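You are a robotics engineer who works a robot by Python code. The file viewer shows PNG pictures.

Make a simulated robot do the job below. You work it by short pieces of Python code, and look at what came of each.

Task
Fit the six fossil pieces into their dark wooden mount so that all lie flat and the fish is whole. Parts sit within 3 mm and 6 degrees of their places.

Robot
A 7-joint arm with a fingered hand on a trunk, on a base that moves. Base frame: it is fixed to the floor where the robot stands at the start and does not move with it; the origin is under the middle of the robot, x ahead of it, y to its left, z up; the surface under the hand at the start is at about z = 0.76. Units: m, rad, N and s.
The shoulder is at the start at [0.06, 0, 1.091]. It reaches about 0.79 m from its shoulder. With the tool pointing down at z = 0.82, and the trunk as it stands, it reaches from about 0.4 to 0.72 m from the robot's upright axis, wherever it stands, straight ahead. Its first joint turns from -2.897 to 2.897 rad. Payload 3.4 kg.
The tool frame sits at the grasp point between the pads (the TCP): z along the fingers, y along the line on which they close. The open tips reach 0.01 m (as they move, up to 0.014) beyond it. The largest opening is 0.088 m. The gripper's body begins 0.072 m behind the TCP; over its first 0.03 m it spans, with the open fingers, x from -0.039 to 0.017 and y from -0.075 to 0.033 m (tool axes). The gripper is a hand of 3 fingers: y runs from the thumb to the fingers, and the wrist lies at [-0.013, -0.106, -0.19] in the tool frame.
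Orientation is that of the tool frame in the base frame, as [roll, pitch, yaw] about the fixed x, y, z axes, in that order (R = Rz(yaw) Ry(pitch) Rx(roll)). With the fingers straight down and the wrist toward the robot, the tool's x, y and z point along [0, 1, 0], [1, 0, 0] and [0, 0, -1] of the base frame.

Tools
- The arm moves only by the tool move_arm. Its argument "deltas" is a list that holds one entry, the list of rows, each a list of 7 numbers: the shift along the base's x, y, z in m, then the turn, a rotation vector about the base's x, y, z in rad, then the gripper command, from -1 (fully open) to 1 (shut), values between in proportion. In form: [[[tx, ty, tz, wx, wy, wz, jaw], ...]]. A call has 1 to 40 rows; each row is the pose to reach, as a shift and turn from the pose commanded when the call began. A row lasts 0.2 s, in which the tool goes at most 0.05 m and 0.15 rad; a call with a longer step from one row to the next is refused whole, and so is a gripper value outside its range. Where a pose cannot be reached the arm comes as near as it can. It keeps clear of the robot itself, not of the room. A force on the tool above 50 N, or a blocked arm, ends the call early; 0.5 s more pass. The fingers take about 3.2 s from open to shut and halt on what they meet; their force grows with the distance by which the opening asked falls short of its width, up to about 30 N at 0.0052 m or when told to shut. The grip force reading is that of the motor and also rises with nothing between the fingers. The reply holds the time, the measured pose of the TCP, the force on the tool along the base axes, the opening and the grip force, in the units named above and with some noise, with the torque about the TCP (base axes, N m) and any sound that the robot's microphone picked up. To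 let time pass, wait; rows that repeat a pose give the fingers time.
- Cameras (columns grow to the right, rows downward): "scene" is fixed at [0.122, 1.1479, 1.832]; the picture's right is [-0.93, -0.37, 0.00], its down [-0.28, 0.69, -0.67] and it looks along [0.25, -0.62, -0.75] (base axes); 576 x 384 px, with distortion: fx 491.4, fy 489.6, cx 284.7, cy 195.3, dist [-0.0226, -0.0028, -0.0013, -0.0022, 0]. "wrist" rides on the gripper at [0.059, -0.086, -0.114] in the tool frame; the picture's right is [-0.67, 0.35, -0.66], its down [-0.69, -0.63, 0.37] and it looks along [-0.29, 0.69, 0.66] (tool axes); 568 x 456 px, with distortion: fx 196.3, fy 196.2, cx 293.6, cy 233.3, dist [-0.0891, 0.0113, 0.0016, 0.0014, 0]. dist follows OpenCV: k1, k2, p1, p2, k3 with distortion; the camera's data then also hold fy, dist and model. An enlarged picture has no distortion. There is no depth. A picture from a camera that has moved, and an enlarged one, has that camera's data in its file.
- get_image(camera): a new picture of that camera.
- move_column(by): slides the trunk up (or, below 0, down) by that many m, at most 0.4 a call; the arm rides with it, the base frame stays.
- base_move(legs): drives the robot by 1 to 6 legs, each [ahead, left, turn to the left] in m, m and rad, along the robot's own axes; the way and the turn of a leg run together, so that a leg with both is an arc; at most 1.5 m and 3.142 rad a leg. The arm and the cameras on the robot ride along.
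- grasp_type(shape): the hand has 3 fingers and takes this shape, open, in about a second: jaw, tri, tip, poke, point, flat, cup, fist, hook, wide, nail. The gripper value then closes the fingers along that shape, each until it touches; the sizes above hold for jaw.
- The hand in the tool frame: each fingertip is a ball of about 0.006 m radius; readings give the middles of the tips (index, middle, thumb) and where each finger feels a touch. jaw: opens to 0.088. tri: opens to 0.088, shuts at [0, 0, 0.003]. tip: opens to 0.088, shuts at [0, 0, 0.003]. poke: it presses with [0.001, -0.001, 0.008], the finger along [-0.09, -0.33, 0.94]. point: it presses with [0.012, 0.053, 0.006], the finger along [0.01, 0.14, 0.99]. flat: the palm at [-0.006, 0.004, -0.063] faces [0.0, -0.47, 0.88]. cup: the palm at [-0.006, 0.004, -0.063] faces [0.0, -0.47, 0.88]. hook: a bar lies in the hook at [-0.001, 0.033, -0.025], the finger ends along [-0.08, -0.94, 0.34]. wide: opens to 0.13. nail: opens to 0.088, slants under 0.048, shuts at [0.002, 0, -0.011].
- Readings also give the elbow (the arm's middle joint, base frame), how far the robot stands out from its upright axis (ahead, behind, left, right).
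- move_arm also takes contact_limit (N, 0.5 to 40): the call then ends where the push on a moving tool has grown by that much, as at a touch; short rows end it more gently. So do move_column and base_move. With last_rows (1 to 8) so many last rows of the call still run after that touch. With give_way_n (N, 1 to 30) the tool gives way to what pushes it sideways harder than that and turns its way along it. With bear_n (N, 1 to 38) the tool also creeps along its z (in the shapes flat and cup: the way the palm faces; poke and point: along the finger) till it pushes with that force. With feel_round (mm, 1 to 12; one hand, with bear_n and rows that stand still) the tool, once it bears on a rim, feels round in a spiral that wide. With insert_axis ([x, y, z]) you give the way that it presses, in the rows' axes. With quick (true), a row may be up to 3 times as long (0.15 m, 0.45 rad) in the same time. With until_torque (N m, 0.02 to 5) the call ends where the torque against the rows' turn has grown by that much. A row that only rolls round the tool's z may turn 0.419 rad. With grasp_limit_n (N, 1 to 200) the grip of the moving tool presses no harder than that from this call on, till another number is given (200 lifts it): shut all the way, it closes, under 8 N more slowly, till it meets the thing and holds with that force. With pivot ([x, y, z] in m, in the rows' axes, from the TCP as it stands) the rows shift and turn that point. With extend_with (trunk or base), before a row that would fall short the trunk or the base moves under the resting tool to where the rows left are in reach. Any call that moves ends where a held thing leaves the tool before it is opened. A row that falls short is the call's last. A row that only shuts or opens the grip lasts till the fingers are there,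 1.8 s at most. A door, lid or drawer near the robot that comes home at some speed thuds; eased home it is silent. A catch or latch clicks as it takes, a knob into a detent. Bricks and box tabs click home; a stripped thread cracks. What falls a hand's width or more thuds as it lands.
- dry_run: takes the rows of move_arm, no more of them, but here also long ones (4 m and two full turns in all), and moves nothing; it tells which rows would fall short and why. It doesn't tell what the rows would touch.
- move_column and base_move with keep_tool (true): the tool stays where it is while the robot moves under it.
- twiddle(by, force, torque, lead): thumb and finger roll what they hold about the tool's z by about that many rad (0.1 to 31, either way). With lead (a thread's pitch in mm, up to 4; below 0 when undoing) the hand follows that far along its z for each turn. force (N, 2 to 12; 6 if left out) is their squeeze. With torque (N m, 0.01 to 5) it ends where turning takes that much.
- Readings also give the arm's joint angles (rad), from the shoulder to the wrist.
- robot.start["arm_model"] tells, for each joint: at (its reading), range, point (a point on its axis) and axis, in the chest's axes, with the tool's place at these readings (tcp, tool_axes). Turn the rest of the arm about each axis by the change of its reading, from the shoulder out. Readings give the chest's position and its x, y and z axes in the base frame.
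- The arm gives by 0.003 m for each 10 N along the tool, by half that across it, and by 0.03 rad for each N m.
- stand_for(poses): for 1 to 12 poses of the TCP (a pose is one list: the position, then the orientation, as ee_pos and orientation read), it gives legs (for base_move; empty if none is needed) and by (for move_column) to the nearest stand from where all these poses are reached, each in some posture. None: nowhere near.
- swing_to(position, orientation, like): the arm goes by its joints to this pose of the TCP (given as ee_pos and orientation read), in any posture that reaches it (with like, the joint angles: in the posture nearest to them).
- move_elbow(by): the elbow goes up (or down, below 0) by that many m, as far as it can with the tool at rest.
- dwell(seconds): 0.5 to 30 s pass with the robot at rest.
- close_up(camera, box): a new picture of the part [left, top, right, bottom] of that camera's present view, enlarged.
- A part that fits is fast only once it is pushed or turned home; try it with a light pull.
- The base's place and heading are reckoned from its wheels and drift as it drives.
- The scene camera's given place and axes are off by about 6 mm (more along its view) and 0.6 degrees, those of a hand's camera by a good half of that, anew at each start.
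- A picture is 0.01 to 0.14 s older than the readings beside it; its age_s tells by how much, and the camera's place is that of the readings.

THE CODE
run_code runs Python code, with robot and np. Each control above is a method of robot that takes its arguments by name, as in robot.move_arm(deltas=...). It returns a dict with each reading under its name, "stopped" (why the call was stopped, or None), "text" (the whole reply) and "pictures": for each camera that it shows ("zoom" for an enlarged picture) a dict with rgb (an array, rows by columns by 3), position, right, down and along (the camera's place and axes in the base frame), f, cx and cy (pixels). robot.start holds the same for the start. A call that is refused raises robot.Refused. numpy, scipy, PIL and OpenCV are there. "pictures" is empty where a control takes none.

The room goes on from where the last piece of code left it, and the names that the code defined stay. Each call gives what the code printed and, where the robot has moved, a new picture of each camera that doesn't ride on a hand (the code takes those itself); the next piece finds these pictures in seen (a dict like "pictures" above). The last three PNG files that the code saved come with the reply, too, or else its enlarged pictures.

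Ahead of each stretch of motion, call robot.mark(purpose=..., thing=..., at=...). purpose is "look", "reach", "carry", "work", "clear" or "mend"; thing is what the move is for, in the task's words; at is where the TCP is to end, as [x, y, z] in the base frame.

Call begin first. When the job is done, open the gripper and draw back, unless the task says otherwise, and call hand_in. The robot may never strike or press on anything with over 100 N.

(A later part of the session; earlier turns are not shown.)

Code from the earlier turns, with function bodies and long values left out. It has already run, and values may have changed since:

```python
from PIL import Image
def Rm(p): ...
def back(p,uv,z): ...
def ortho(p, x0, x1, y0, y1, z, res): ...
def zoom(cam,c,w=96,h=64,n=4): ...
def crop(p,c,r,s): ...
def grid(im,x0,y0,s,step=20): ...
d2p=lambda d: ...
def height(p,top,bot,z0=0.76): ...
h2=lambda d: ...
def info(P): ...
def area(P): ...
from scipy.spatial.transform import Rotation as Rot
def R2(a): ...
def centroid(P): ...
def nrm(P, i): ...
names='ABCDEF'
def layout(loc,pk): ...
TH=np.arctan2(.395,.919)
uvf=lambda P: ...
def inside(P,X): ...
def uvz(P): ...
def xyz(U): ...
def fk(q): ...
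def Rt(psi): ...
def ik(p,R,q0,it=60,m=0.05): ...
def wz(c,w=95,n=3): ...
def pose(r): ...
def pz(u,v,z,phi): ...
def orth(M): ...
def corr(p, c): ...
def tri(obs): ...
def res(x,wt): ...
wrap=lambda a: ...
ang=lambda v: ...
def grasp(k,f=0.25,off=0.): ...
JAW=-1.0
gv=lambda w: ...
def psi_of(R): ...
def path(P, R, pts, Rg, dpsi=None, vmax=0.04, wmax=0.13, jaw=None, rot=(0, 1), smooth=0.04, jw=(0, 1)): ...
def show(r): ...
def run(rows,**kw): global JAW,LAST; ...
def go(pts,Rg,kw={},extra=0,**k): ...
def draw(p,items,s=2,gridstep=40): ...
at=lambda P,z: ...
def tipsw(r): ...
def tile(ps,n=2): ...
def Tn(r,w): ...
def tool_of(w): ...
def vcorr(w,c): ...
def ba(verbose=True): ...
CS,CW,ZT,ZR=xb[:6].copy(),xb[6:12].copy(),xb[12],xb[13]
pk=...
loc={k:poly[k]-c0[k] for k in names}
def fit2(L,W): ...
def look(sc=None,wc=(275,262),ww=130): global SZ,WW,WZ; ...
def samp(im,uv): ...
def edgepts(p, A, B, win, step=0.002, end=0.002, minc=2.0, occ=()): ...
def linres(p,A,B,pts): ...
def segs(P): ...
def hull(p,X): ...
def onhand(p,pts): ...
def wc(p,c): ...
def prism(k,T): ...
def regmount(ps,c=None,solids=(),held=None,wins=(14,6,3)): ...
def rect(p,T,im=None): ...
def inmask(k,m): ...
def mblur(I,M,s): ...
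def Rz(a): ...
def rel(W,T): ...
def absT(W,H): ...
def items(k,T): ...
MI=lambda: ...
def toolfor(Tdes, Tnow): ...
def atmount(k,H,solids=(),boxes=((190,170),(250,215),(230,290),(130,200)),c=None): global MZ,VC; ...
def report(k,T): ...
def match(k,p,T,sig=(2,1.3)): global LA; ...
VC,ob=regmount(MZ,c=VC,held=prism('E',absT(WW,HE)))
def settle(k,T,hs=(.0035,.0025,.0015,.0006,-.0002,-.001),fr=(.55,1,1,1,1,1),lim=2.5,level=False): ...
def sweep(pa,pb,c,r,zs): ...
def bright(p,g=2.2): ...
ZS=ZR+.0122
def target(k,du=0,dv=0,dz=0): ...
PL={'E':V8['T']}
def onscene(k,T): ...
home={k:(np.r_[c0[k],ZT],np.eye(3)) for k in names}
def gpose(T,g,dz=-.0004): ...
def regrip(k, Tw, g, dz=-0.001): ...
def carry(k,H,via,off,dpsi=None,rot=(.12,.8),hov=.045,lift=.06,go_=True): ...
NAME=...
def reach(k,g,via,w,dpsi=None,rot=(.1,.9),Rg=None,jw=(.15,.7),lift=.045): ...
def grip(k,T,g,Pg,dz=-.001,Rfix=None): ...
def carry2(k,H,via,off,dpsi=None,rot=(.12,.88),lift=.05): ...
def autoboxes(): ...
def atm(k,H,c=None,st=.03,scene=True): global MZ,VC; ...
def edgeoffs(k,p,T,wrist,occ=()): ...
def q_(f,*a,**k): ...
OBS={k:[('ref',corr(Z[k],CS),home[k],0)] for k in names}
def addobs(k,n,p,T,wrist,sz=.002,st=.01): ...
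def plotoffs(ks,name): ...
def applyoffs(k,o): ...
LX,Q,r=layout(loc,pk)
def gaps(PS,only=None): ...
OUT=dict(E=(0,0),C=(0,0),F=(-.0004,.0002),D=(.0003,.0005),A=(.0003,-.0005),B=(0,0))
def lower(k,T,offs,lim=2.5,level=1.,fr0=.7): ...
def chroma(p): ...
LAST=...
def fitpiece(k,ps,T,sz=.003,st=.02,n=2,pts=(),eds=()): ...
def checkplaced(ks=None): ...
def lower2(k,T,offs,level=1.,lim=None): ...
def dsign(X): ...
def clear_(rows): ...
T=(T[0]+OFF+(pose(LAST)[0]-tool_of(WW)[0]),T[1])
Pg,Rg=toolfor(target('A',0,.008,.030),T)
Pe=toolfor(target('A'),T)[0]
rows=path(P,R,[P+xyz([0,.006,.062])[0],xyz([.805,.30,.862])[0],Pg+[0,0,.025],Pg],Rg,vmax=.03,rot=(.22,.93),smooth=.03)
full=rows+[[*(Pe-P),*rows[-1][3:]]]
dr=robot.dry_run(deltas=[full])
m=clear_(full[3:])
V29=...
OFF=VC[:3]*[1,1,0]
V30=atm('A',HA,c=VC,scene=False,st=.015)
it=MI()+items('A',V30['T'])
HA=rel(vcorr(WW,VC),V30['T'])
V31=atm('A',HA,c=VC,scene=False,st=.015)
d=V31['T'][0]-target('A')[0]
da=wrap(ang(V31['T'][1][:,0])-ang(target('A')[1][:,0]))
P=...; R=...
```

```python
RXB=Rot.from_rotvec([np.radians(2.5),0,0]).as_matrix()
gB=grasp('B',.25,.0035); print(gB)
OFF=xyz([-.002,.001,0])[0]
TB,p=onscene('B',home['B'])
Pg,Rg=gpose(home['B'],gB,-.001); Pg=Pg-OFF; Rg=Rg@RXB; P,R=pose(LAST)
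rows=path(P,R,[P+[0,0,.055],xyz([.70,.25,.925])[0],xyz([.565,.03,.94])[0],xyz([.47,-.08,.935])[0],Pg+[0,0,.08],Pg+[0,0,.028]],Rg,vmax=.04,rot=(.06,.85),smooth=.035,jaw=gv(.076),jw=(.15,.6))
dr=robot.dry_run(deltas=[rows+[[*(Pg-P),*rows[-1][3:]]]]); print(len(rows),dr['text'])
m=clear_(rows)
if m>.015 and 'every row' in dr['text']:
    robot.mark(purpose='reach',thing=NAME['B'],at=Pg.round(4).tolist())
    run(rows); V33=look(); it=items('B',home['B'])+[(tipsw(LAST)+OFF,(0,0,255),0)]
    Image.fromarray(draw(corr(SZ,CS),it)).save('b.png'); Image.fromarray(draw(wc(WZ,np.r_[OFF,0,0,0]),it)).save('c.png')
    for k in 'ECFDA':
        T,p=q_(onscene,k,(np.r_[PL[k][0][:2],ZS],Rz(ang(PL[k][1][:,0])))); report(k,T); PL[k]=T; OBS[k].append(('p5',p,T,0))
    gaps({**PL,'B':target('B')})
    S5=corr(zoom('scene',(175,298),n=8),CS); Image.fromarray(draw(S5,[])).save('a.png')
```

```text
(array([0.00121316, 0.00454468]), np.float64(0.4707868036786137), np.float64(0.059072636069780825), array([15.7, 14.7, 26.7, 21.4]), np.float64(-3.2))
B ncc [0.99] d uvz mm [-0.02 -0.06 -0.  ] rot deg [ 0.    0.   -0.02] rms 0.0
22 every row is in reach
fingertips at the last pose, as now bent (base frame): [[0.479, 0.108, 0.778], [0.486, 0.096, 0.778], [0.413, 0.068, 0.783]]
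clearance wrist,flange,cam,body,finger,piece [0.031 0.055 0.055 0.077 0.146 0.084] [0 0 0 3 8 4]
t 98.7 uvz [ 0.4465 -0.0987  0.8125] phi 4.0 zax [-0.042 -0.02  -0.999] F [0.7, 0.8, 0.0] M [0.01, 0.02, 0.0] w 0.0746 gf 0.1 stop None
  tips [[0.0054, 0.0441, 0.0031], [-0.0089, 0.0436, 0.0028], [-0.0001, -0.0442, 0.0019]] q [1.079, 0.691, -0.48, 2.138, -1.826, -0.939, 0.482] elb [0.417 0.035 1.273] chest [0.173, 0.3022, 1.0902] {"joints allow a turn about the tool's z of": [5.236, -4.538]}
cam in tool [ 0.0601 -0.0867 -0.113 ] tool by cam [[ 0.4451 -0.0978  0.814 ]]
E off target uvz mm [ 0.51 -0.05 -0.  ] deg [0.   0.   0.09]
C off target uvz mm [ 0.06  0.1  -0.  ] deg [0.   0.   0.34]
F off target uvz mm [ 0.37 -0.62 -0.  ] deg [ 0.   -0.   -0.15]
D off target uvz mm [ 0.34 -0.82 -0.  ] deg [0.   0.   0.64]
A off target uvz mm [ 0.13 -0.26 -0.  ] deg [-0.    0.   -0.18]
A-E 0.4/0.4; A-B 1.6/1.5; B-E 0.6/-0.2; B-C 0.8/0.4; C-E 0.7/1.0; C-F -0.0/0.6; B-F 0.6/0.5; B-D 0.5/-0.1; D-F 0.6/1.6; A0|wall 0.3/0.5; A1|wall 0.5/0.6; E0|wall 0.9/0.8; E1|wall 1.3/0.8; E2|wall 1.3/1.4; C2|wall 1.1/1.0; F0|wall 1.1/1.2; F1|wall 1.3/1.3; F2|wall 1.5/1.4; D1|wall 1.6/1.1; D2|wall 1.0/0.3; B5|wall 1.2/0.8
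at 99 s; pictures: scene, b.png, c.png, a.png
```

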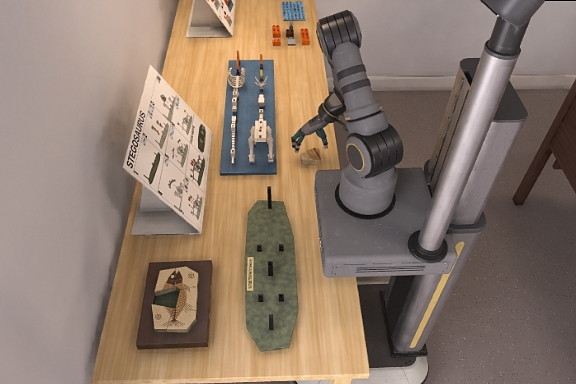

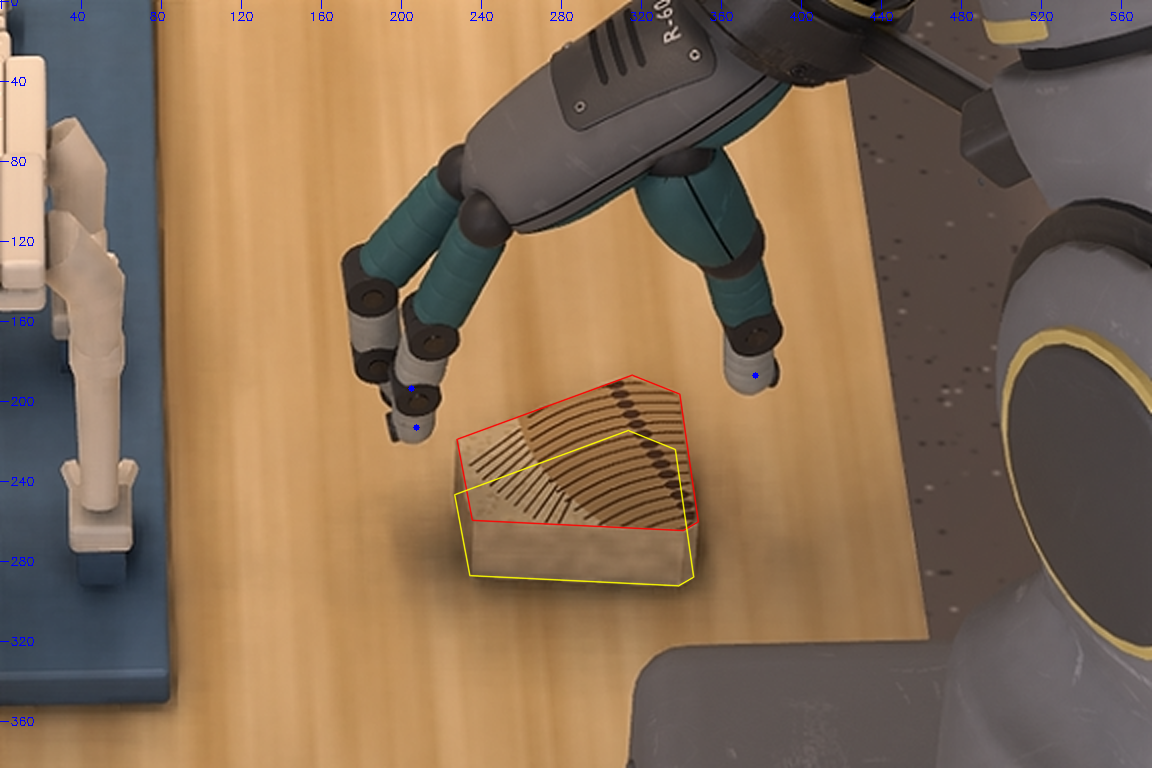

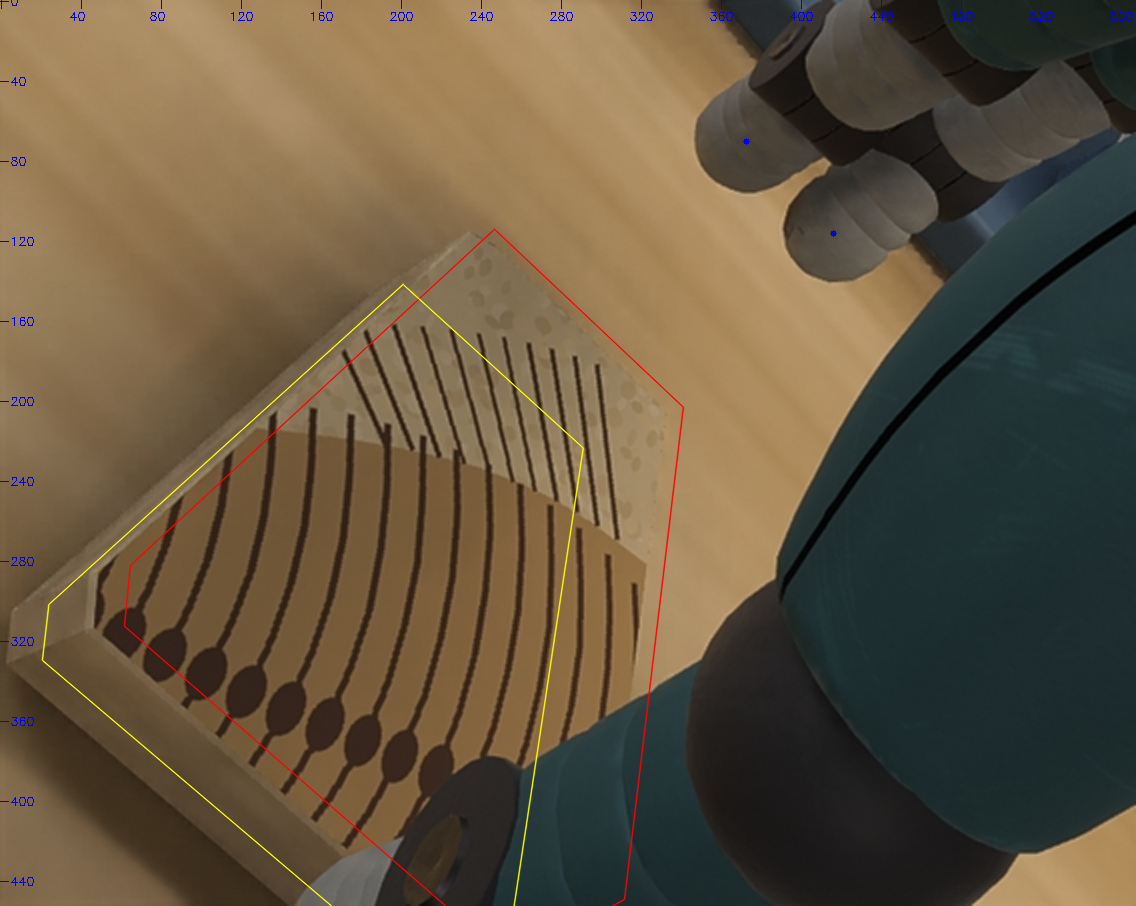

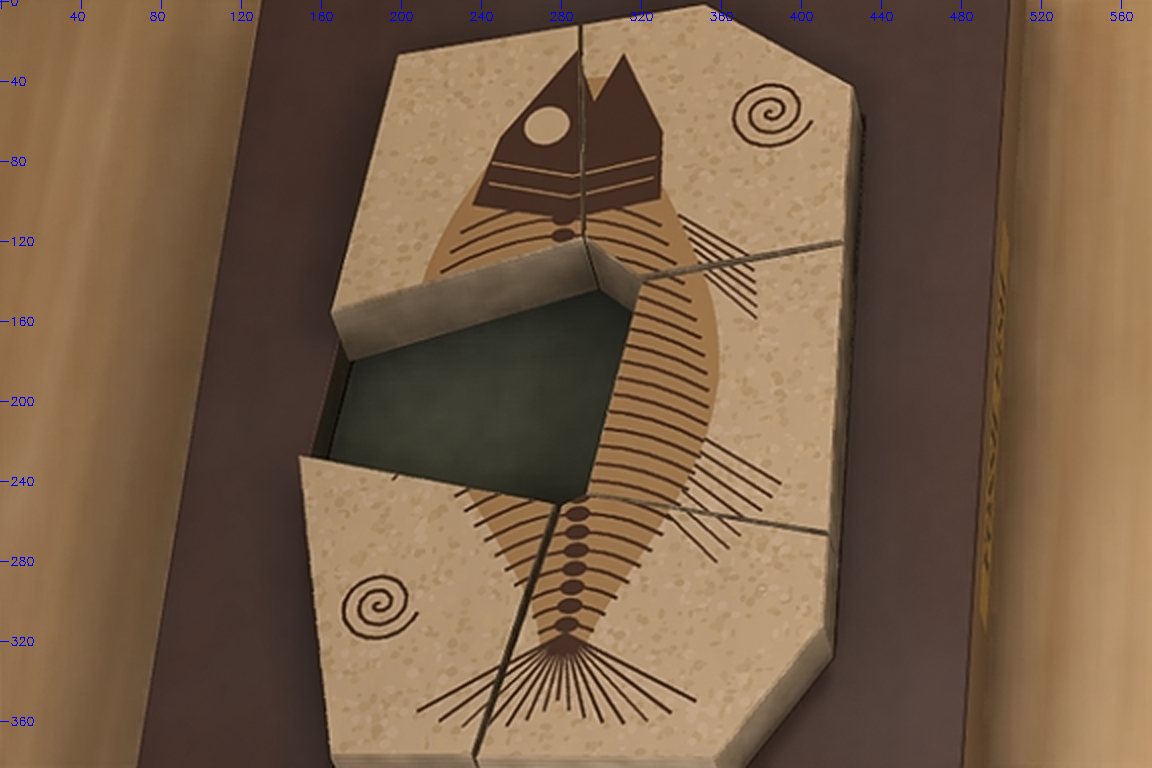

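```python
TB=(home['B'][0]+xyz([-.0005,.0012,0])[0],np.eye(3))
addobs('B','33w',corr(WZ,CW),TB,1); addobs('B','33s',corr(SZ,CS),home['B'],0)
HB,V34=grip('B',TB,gB,Pg,dz=-.0012,Rfix=RXB)
print((at(loc['B'],0)@HB[1].T+HB[0]).round(4))
print('touch in piece frame',((np.array(LAST['touch'])-HB[0])@HB[1]).round(4))
```

```text
B ncc [0.98] d uvz mm [-0.24 -0.2   1.02] rot deg [-0.01 -0.01 -0.34] rms 0.01
[[ 0.4471694  -0.09798259  0.78259925]] [[ 0.4458527  -0.09690831  0.78195012]]
t 102.5 uvz [ 0.4448 -0.0959  0.7809] phi 3.3 zax [-0.037 -0.015 -0.999] F [1.3, 0.3, 0.3] M [-0.01, -0.04, -0.02] w 0.0514 gf 13.6 stop None
  tips [[0.0059, 0.0333, 0.0033], [-0.0087, 0.0345, 0.0028], [-0.0007, -0.0328, 0.0021]] q [1.121, 0.798, -0.433, 2.112, -1.73, -0.925, 0.387] elb [0.417 0.016 1.253] chest [0.173, 0.3021, 1.0902] {'mean force': [-0.07, -0.04, -0.08], 'touch': [[0.0044, 0.0313, 0.0029], [-0.0082, 0.0307, 0.0025], [-0.0003, -0.0284, 0.0022]], "joints allow a turn about the tool's z of": [1.92, -4.538]}
cam in tool [ 0.0584 -0.0853 -0.1135] tool by cam [[ 0.4449 -0.0968  0.7829]]
B ncc [0.97] d uvz mm [ 1.19 -1.17  0.2 ] rot deg [-0.03  0.01 -0.11] rms 0.01
[-0.00389177 -0.00251436 -0.00178456]
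[[-0.0152  0.0303 -0.0031]
 [-0.0354 -0.0186 -0.0012]
 [-0.027  -0.0301 -0.0008]
 [ 0.0211 -0.0279 -0.0007]
 [ 0.0239 -0.0236 -0.0009]
 [ 0.0152  0.0299 -0.003 ]]
touch in piece frame [[ 0.0261  0.0227 -0.006 ]
 [ 0.0314  0.0112 -0.0056]
 [-0.0248 -0.0086 -0.003 ]]
at 102 s; pictures: scene, b.png, c.png
```

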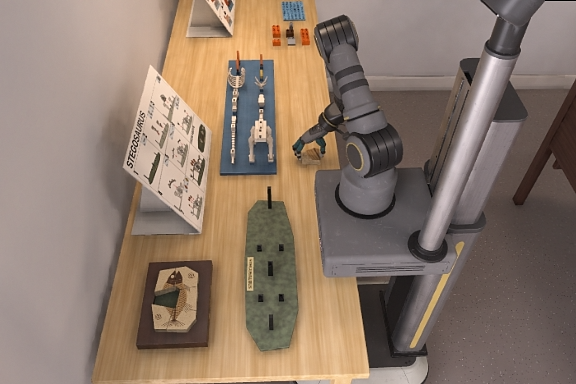

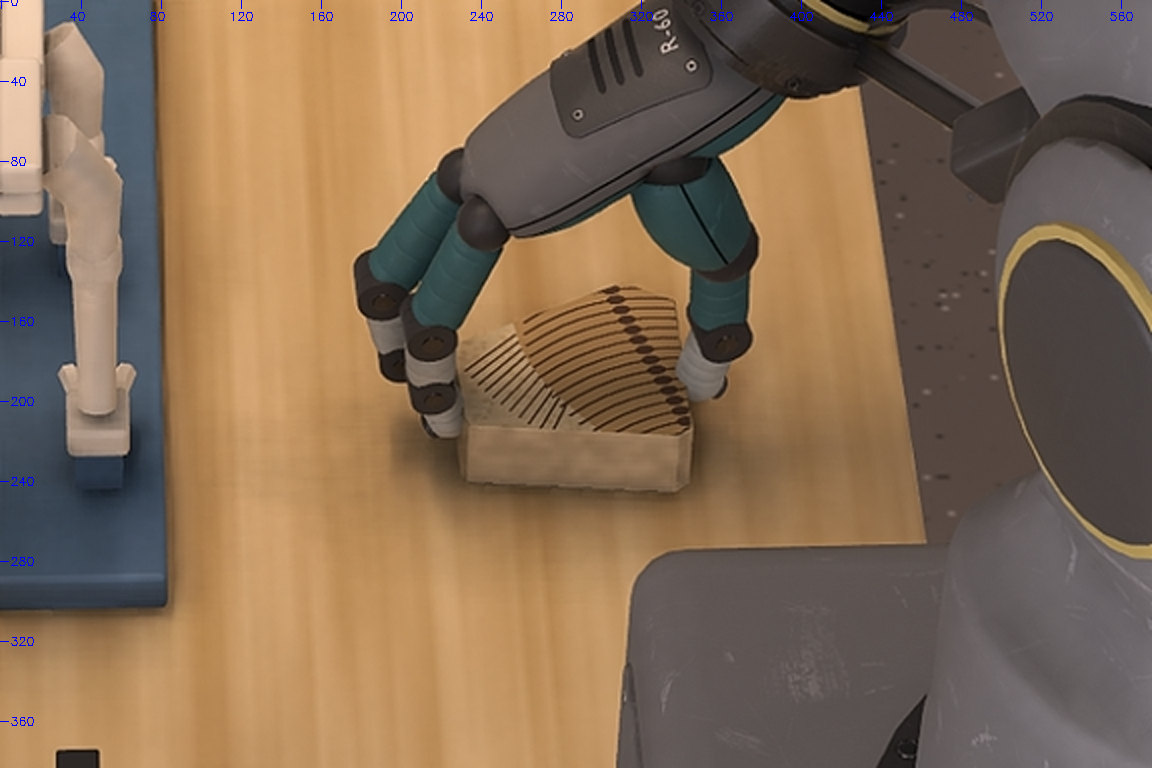

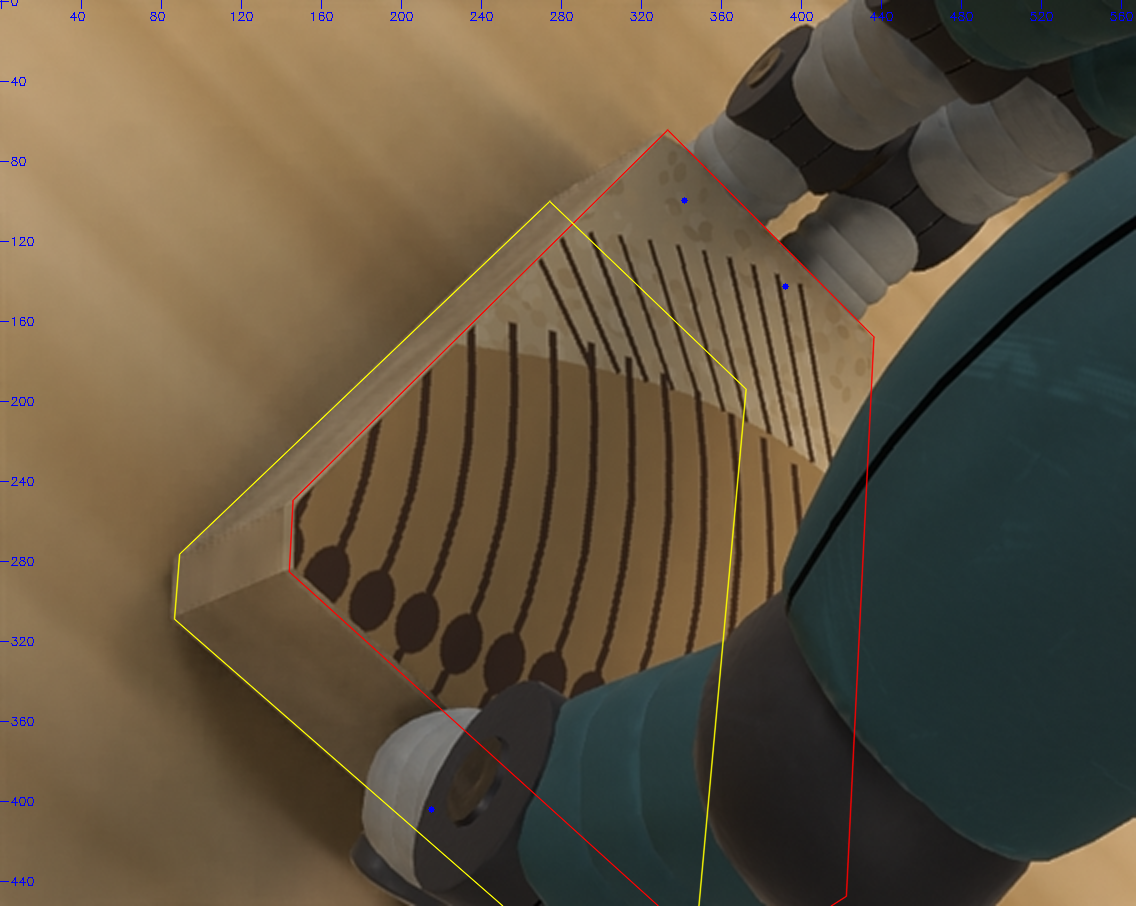

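```python
OBS['B'].append(('34w',corr(WZ,CW),absT(WW,HB),1))
OFF=xyz([-.0025,.0015,0])[0]
T=absT(WW,HB); T=(T[0]+OFF+(pose(LAST)[0]-tool_of(WW)[0]),T[1])
Pg,Rg=toolfor(target('B',0,0,.028),T); P,R=pose(LAST); Pe=toolfor(target('B',0,0,.009),T)[0]
rows=path(P,R,[P+[0,0,.15],xyz([.56,-.06,.955])[0],xyz([.68,.06,.95])[0],xyz([.75,.23,.915])[0],Pg+[0,0,.035],Pg],Rg,vmax=.037,rot=(.2,.9),smooth=.04)
full=rows+[[*(Pe-P),*rows[-1][3:]]]
dr=robot.dry_run(deltas=[full]); print(len(rows),uvz(Pg),dr['text']); m=clear_(full)
if 'every row' in dr['text'] and m>.02:
    robot.mark(purpose='carry',thing=NAME['B'],at=Pe.round(4).tolist()); r=run(rows)
    V35=atm('B',HB,st=.02); checkplaced('ECFD')
    it=MI()+items('B',V35['T'])
    OBS['B']+=[('35w',wc(WZ,VC),V35['T'],1),('35s',corr(SZ,CS),V35['T'],0)]
    plotoffs('BAD','a.png'); Image.fromarray(draw(corr(SZ,CS),it)).save('b.png'); Image.fromarray(draw(wc(WZ,VC),items('B',V35['T'])+[items(k,PL[k])[0] for k in 'DFC'])).save('c.png')
```

```text
25 [[0.82741553 0.40541821 0.82788179]] every row is in reach
fingertips at the last pose, as now bent (base frame): [[0.631, 0.715, 0.804], [0.635, 0.702, 0.804], [0.569, 0.689, 0.808]]
clearance wrist,flange,cam,body,finger,piece [0.205 0.136 0.221 0.085 0.048 0.053] [19 18 17 18 17 17]
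t 108.9 uvz [0.8276 0.405  0.8266] phi -4.4 zax [-0.038 -0.011 -0.999] F [0.1, -0.2, -0.5] M [0.01, -0.01, -0.01] w 0.0539 gf 14.2 stop None
  tips [[0.0053, 0.0343, 0.0041], [-0.0094, 0.0345, 0.0038], [-0.0002, -0.0331, 0.0029]] q [-1.152, 1.122, -0.935, 1.655, -1.864, -0.367, 2.862] elb [0.462 0.421 1.182] chest [0.1737, 0.3037, 1.0901] {'touch': [[0.0048, 0.0315, 0.0039], [-0.0093, 0.031, 0.0036], [-0.0003, -0.0286, 0.0019]], "joints allow a turn about the tool's z of": [0.0, 0.0]}
cam in tool [ 0.0607 -0.0852 -0.113 ] tool by cam [[0.828  0.4069 0.8279]]
view corr uvz mm [-3.7  -0.03 -0.76] rot [-1.  -7.5  3.4] {7: (175, 0.0), 2: (141, 0.4), 8: (170, -0.2), 9: (136, 0.0), 10: (127, -0.0), 3: (16, 1.0)}
B ncc [0.98, 0.99] d uvz mm [ 0.09  0.02 -0.65] rot deg [0.95 0.48 0.06] rms 0.03
B off target uvz mm [-5.000e-01 -1.000e-02  2.656e+01] deg [0.88 0.07 0.59]
E ncc [0.92] d uvz mm [-0.08  0.18 -0.  ] rot deg [ 0.   -0.   -0.01] rms 0.03
C ncc [0.96] d uvz mm [-0.19  0.07 -0.  ] rot deg [0.   0.   0.05] rms 0.06
F ncc [0.97] d uvz mm [-0.19 -0.06 -0.  ] rot deg [0.   0.   0.03] rms 0.07
D ncc [0.97] d uvz mm [-0.22 -0.11 -0.  ] rot deg [-0.    0.    0.08] rms 0.05
at 109 s; pictures: scene, a.png, b.png, c.png
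```

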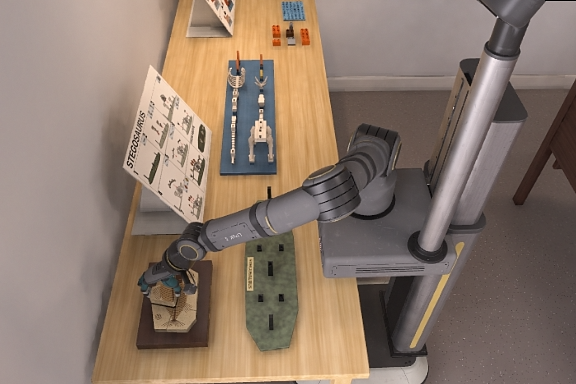

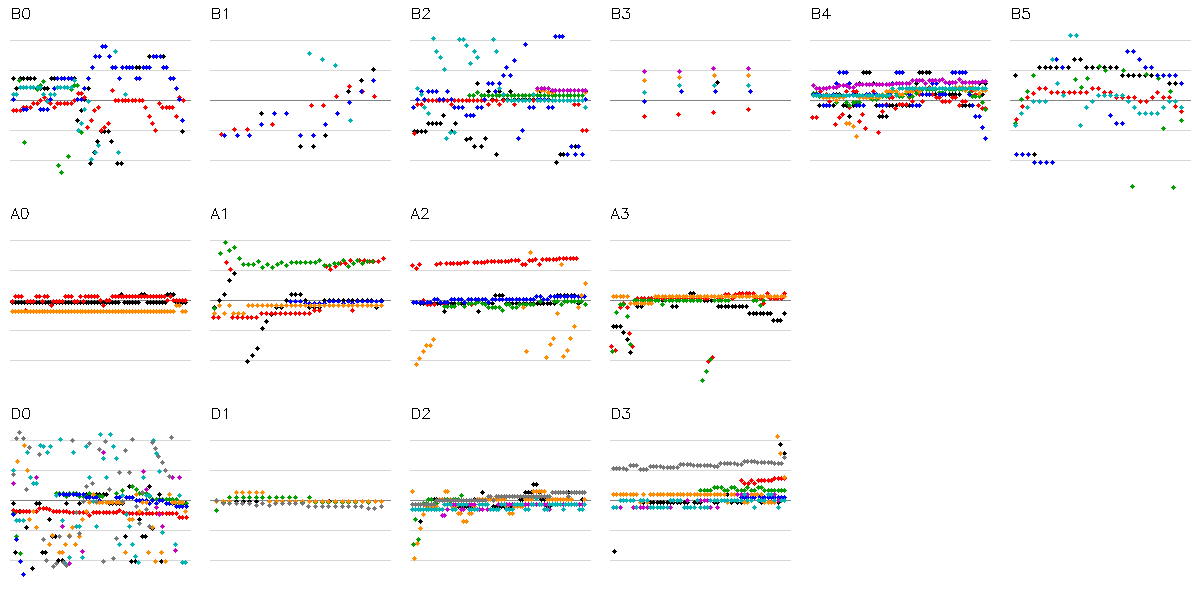

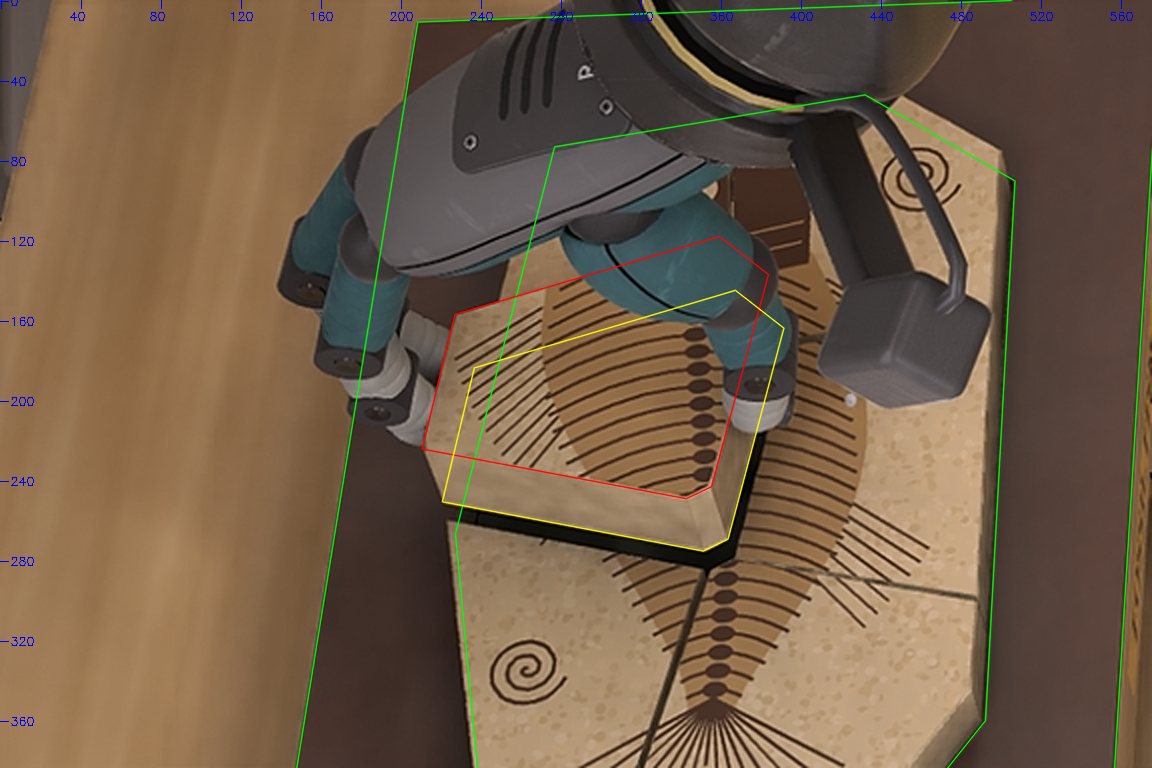

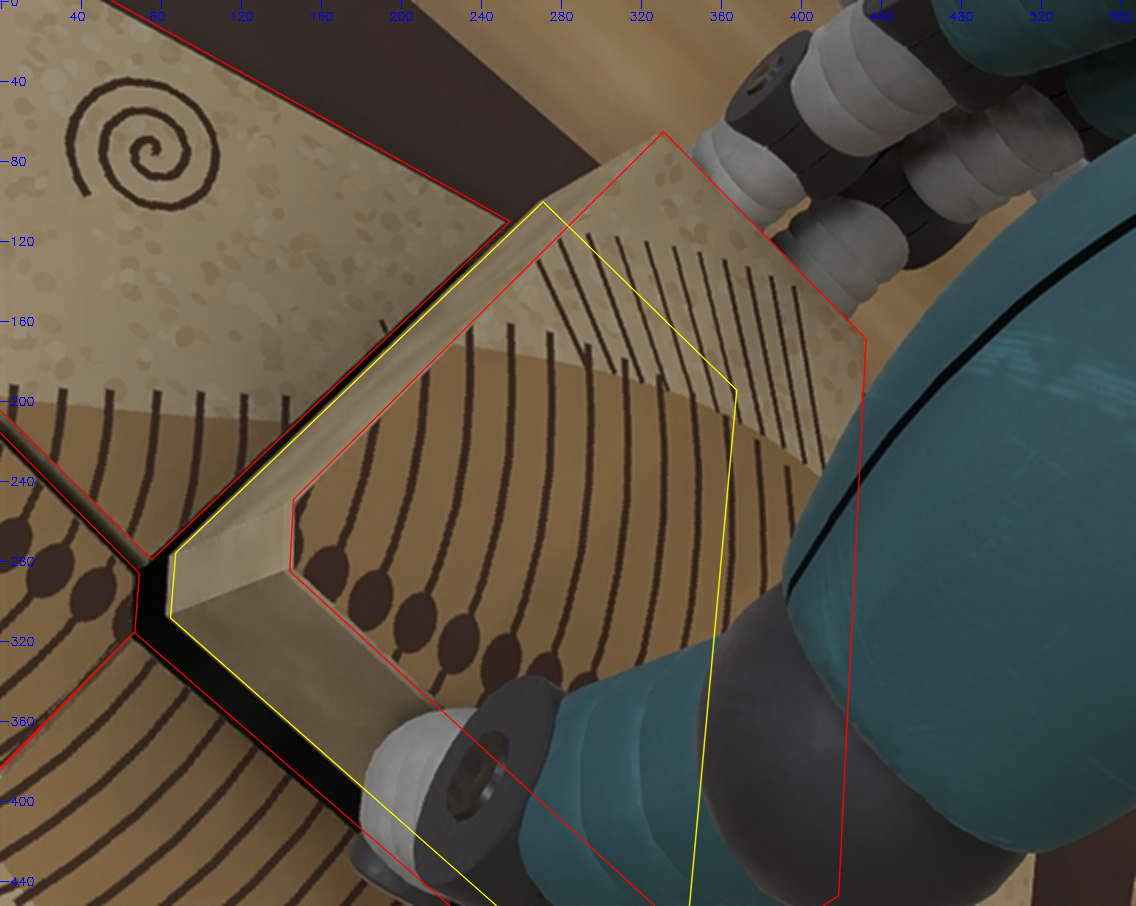

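```python
applyoffs('B',[(.1,0),(-.4,.2),(.05,.1),(.25,.25),(.08,.18),(.1,.1)])
from scipy.optimize import minimize
Qp={k:(at(loc[k],0)@T[1].T+T[0])[:,:2] for k,T in PL.items()}
iB=names.index('B')
def bg(x):
    B=loc['B']@R2(LX[3*iB+2]+x[2]/30).T+LX[3*iB:3*iB+2]+R2(TH)@x[:2]*1e-3; g=[]
    for i,(k,j) in enumerate([('A',3),('E',4),('C',0),('F',4),('D',3)]): g+=[(B[(i+s)%6]-Qp[k][j])@nrm(Qp[k],j) for s in (0,1)]
    g+=[(pk[6]-B[i])@nrm(pk,6) for i in (5,0)]
    return np.array(g)*1e3
s=minimize(lambda x:np.log(np.exp(-5*bg(x)).sum()),np.zeros(3)); print(s.x[:2],np.degrees(s.x[2]/30),bg(s.x).round(2),bg(np.zeros(3)).round(2))
def dryl(k,T,offs,level=1.,fr0=.7):
    P,R=pose(LAST); rows=[]
    D=Rot.from_matrix(target(k)[1]@T[1].T).as_rotvec(); D[:2]*=level
    for n,o in enumerate(offs):
        Pg,Rg=toolfor((target(k,*np.array(o)*1e-3)[0],Rot.from_rotvec(D).as_matrix()@T[1]),T); d=Pg-P; f=fr0 if n==0 else 1
        rows.append([float(d[0]*f),float(d[1]*f),float(d[2]),*map(float,D*f),JAW])
    return rows
LXB=LX[3*iB:3*iB+3].copy(); OUT['B']=tuple(s.x[:2]*1e-3); LX[3*iB+2]+=s.x[2]/30
report('B',V35['T']); OFF=VC[:3]*[1,1,0]
rows=dryl('B',V35['T'],[(0,0,h) for h in (25.5,24,22,20,18,16,14,12,10)]); print(robot.dry_run(deltas=[rows])['text']); print(np.round(rows[-1],4))
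print(LAST['text'])
```

```text
[ 0.33367981 -0.34424446] 0.3346847730394637 [1.19 0.88 0.2  0.29 0.91 0.97 0.75 0.83 0.22 0.36 0.81 0.26] [ 1.47  1.46  0.25  0.42  0.39  0.73  0.24  0.35 -0.18  0.28  1.05  0.69]
B off target uvz mm [-0.83  0.33 26.56] deg [0.88 0.07 0.26]
every row is in reach
fingertips at the last pose, as now bent (base frame): [[0.632, 0.715, 0.805], [0.636, 0.701, 0.806], [0.57, 0.689, 0.809]]
[ 9.00e-04 -0.00e+00 -1.66e-02 -1.37e-02 -7.20e-03 -4.50e-03  1.00e+00]
time_s: 108.9
ee_pos: [0.6004, 0.6989, 0.8266]
orientation: [-3.102, -0.002, 1.9]
ft_force: [0.1, -0.2, -0.5]
moment: [0.01, -0.01, -0.01]
gripper_width: 0.0539
grasp_force: 14.2
shape: jaw
fingertips: [[0.0053, 0.0343, 0.0041], [-0.0094, 0.0345, 0.0038], [-0.0002, -0.0331, 0.0029]]
touch: [[0.0048, 0.0315, 0.0039], [-0.0093, 0.031, 0.0036], [-0.0003, -0.0286, 0.0019]]
joint angles: [-1.152, 1.122, -0.935, 1.655, -1.864, -0.367, 2.862]
elbow: [0.2587, 0.5689, 1.1822]
joints allow a turn about the tool's z of: [0.0, 0.0]
trunk travel left (down, up): [-0.563, 0.027]
robot x, y, heading: [0.1732, 0.3061, 0.409]
stands out: [0.608, 0.278, 0.281, 0.28]
chest position: [0.1737, 0.3037, 1.0901]
chest axes: [[0.9181, 0.3962, 0.0001], [-0.3962, 0.9181, -0.0012], [-0.0006, 0.001, 1.0]]
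at 109 s; pictures: scene
```

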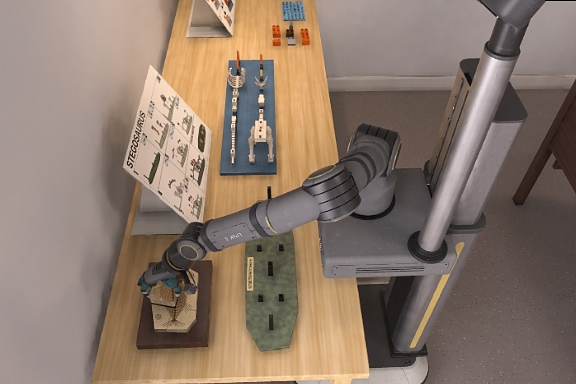

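```python
OUT['B']=(.0001,-.00035); HB=rel(vcorr(WW,VC),V35['T'])
rows=dryl('B',V35['T'],[(0,0,h) for h in (25.5,24,22,20,18,16,14)],level=.8)
r=run(rows,contact_limit=4)
V36=atm('B',HB,c=VC,st=.02); checkplaced('ECFD'); gaps({**PL,'B':V36['T']},'B')
Image.fromarray(draw(corr(SZ,CS),[])).save('b.png'); Image.fromarray(draw(wc(WZ,VC),[])).save('c.png')
```

```text
t 110.7 uvz [0.8284 0.4049 0.8155] phi -4.8 zax [-0.033 -0.019 -0.999] F [0.1, -0.2, -1.0] M [0.0, -0.03, 0.01] w 0.0541 gf 14.0 stop None
  tips [[0.0053, 0.0343, 0.0041], [-0.0094, 0.0345, 0.0038], [-0.0002, -0.0331, 0.0029]] q [-1.15, 1.161, -0.929, 1.637, -1.859, -0.358, 2.883] elb [0.464 0.423 1.177] chest [0.1737, 0.3037, 1.0901] {'touch': [[0.005, 0.031, 0.0041], [-0.009, 0.0311, 0.0038], [-0.0002, -0.0291, 0.0021]], "joints allow a turn about the tool's z of": [0.0, 0.0]}
cam in tool [ 0.0591 -0.0851 -0.1134] tool by cam [[0.8284 0.4047 0.8172]]
view corr uvz mm [-3.81  1.83 -1.77] rot [ 0.8 -6.6  7.1] {7: (177, -0.0), 2: (137, 0.7), 8: (158, -0.2), 9: (129, 0.0), 10: (116, -0.0), 3: (15, 1.0)}
B ncc [0.98, 0.99] d uvz mm [-0.03 -0.02  0.02] rot deg [0.07 0.   0.11] rms 0.03
B off target uvz mm [-0.35 -0.06 14.91] deg [ 0.37  0.08 -0.1 ]
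E ncc [0.96] d uvz mm [-0.12  0.16 -0.  ] rot deg [ 0.   -0.   -0.01] rms 0.03
C ncc [0.95] d uvz mm [-0.22  0.07 -0.  ] rot deg [0.   0.   0.07] rms 0.05
F ncc [0.97] d uvz mm [-0.23 -0.07 -0.  ] rot deg [0.   0.   0.02] rms 0.07
D ncc [0.98] d uvz mm [-0.23 -0.12 -0.  ] rot deg [-0.    0.    0.07] rms 0.05
A-B 1.3/1.1; B-E -0.1/-0.2; B-C 0.4/0.3; B-F 0.5/0.4; B-D 0.6/0.3; B5|wall 1.4/0.9
at 111 s; pictures: scene, b.png, c.png
```

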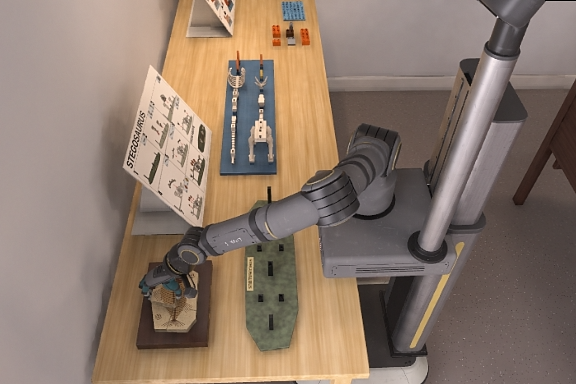

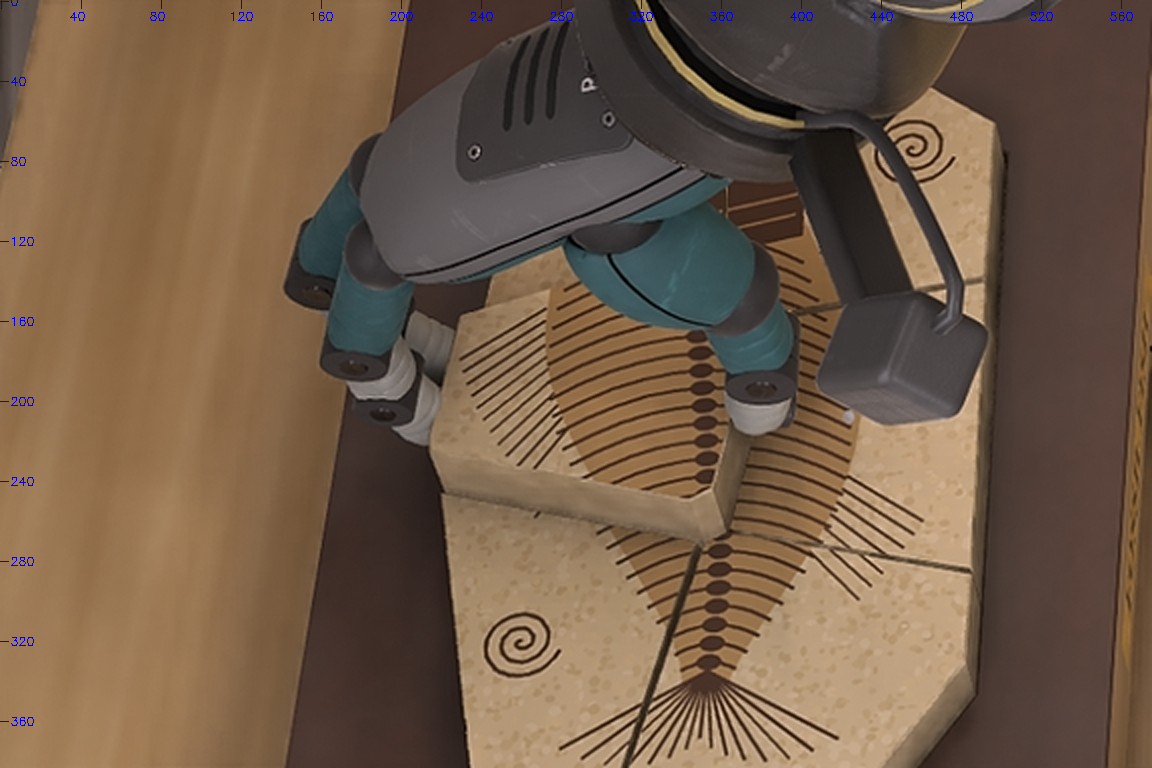

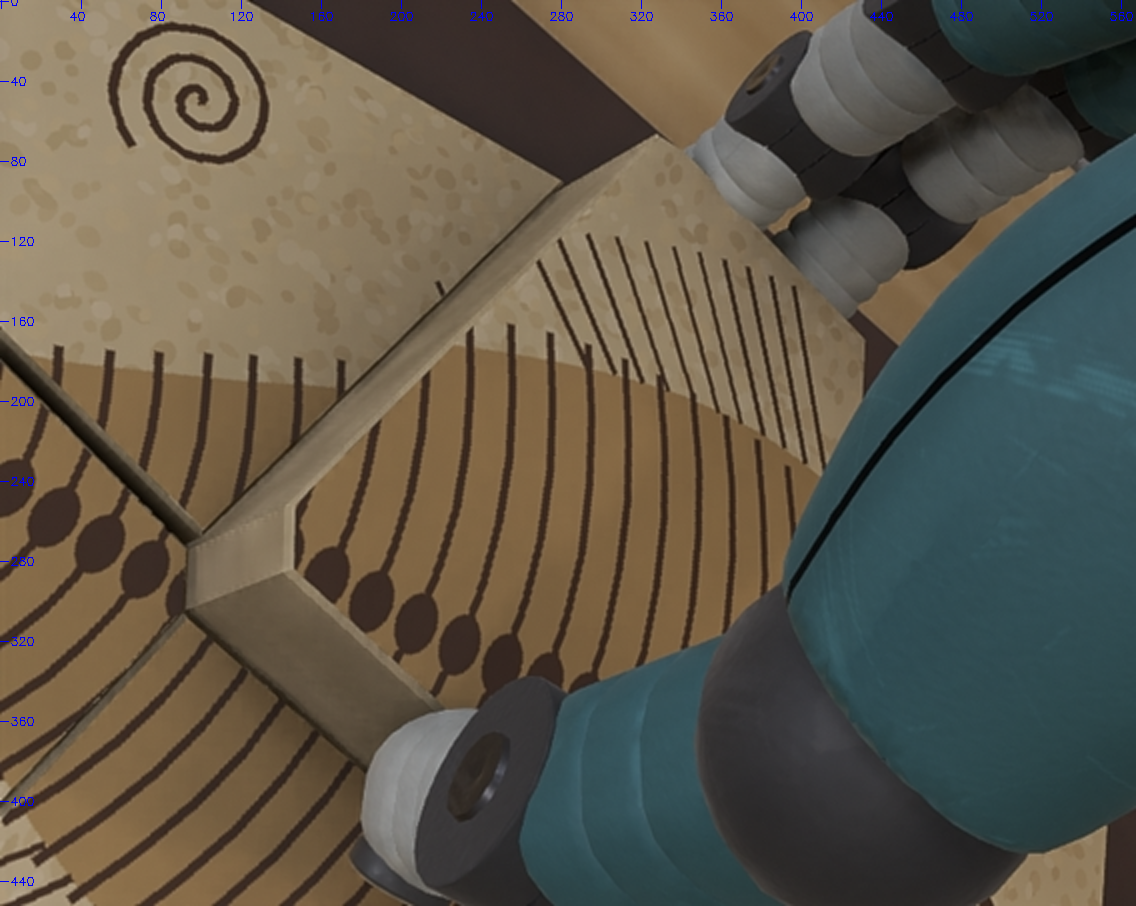

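```python
HB=rel(vcorr(WW,VC),V36['T'])
rows=dryl('B',V36['T'],[(-.1,0,h) for h in (13.3,11.7,10.4,9.4,8.6)],level=0)
r=run(rows,contact_limit=2.5); print(r['text'])
V37=atm('B',HB,c=VC,st=.02); gaps({**PL,'B':V37['T']},'B')
Image.fromarray(draw(corr(SZ,CS),[])).save('b.png'); Image.fromarray(draw(wc(WZ,VC),[])).save('c.png')
```

```text
t 112.1 uvz [0.8284 0.4056 0.8096] phi -4.9 zax [-0.034 -0.018 -0.999] F [0.3, -0.2, -0.7] M [-0.03, -0.02, 0.02] w 0.0541 gf 14.6 stop None
  tips [[0.0053, 0.0343, 0.0041], [-0.0094, 0.0345, 0.0038], [-0.0002, -0.0331, 0.0029]] q [-1.14, 1.171, -0.913, 1.628, -1.847, -0.346, 2.875] elb [0.468 0.423 1.17 ] chest [0.1737, 0.3037, 1.0901] {'touch': [[0.0051, 0.0311, 0.004], [-0.0086, 0.0312, 0.0038], [-0.0001, -0.0286, 0.002]], "joints allow a turn about the tool's z of": [0.0, 0.0]}
time_s: 112.1
ee_pos: [0.6009, 0.6998, 0.8096]
orientation: [-3.104, 0.006, 1.891]
ft_force: [0.3, -0.2, -0.7]
moment: [-0.03, -0.02, 0.02]
gripper_width: 0.0541
grasp_force: 14.6
shape: jaw
fingertips: [[0.0053, 0.0343, 0.0041], [-0.0094, 0.0345, 0.0038], [-0.0002, -0.0331, 0.0029]]
touch: [[0.0051, 0.0311, 0.004], [-0.0086, 0.0312, 0.0038], [-0.0001, -0.0286, 0.002]]
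joint angles: [-1.14, 1.171, -0.913, 1.628, -1.847, -0.346, 2.875]
elbow: [0.2628, 0.5738, 1.1705]
joints allow a turn about the tool's z of: [0.0, 0.0]
trunk travel left (down, up): [-0.563, 0.027]
robot x, y, heading: [0.1732, 0.3061, 0.409]
stands out: [0.609, 0.278, 0.284, 0.28]
chest position: [0.1737, 0.3037, 1.0901]
chest axes: [[0.9181, 0.3963, 0.0001], [-0.3963, 0.9181, -0.0012], [-0.0006, 0.001, 1.0]]
cam in tool [ 0.0597 -0.0841 -0.1113] tool by cam [[0.8293 0.4059 0.8091]]
view corr uvz mm [-4.22  0.5  -0.07] rot [ 1.3 -8.1  6.6] {7: (179, 0.0), 2: (132, 1.1), 8: (127, -0.3), 9: (124, 0.0), 10: (112, -0.0), 3: (13, 1.1)}
B ncc [0.98, 0.98] d uvz mm [-0.23  0.14  0.33] rot deg [-0.01  0.1   0.05] rms 0.02
B off target uvz mm [-0.12  0.02  8.87] deg [ 0.41  0.16 -0.1 ]
A-B 1.3/1.1; B-E 0.1/0.0; B-C 0.6/0.5; B-F 0.6/0.5; B-D 0.4/0.2; B5|wall 1.2/0.7
at 112 s; pictures: scene, b.png, c.png
```

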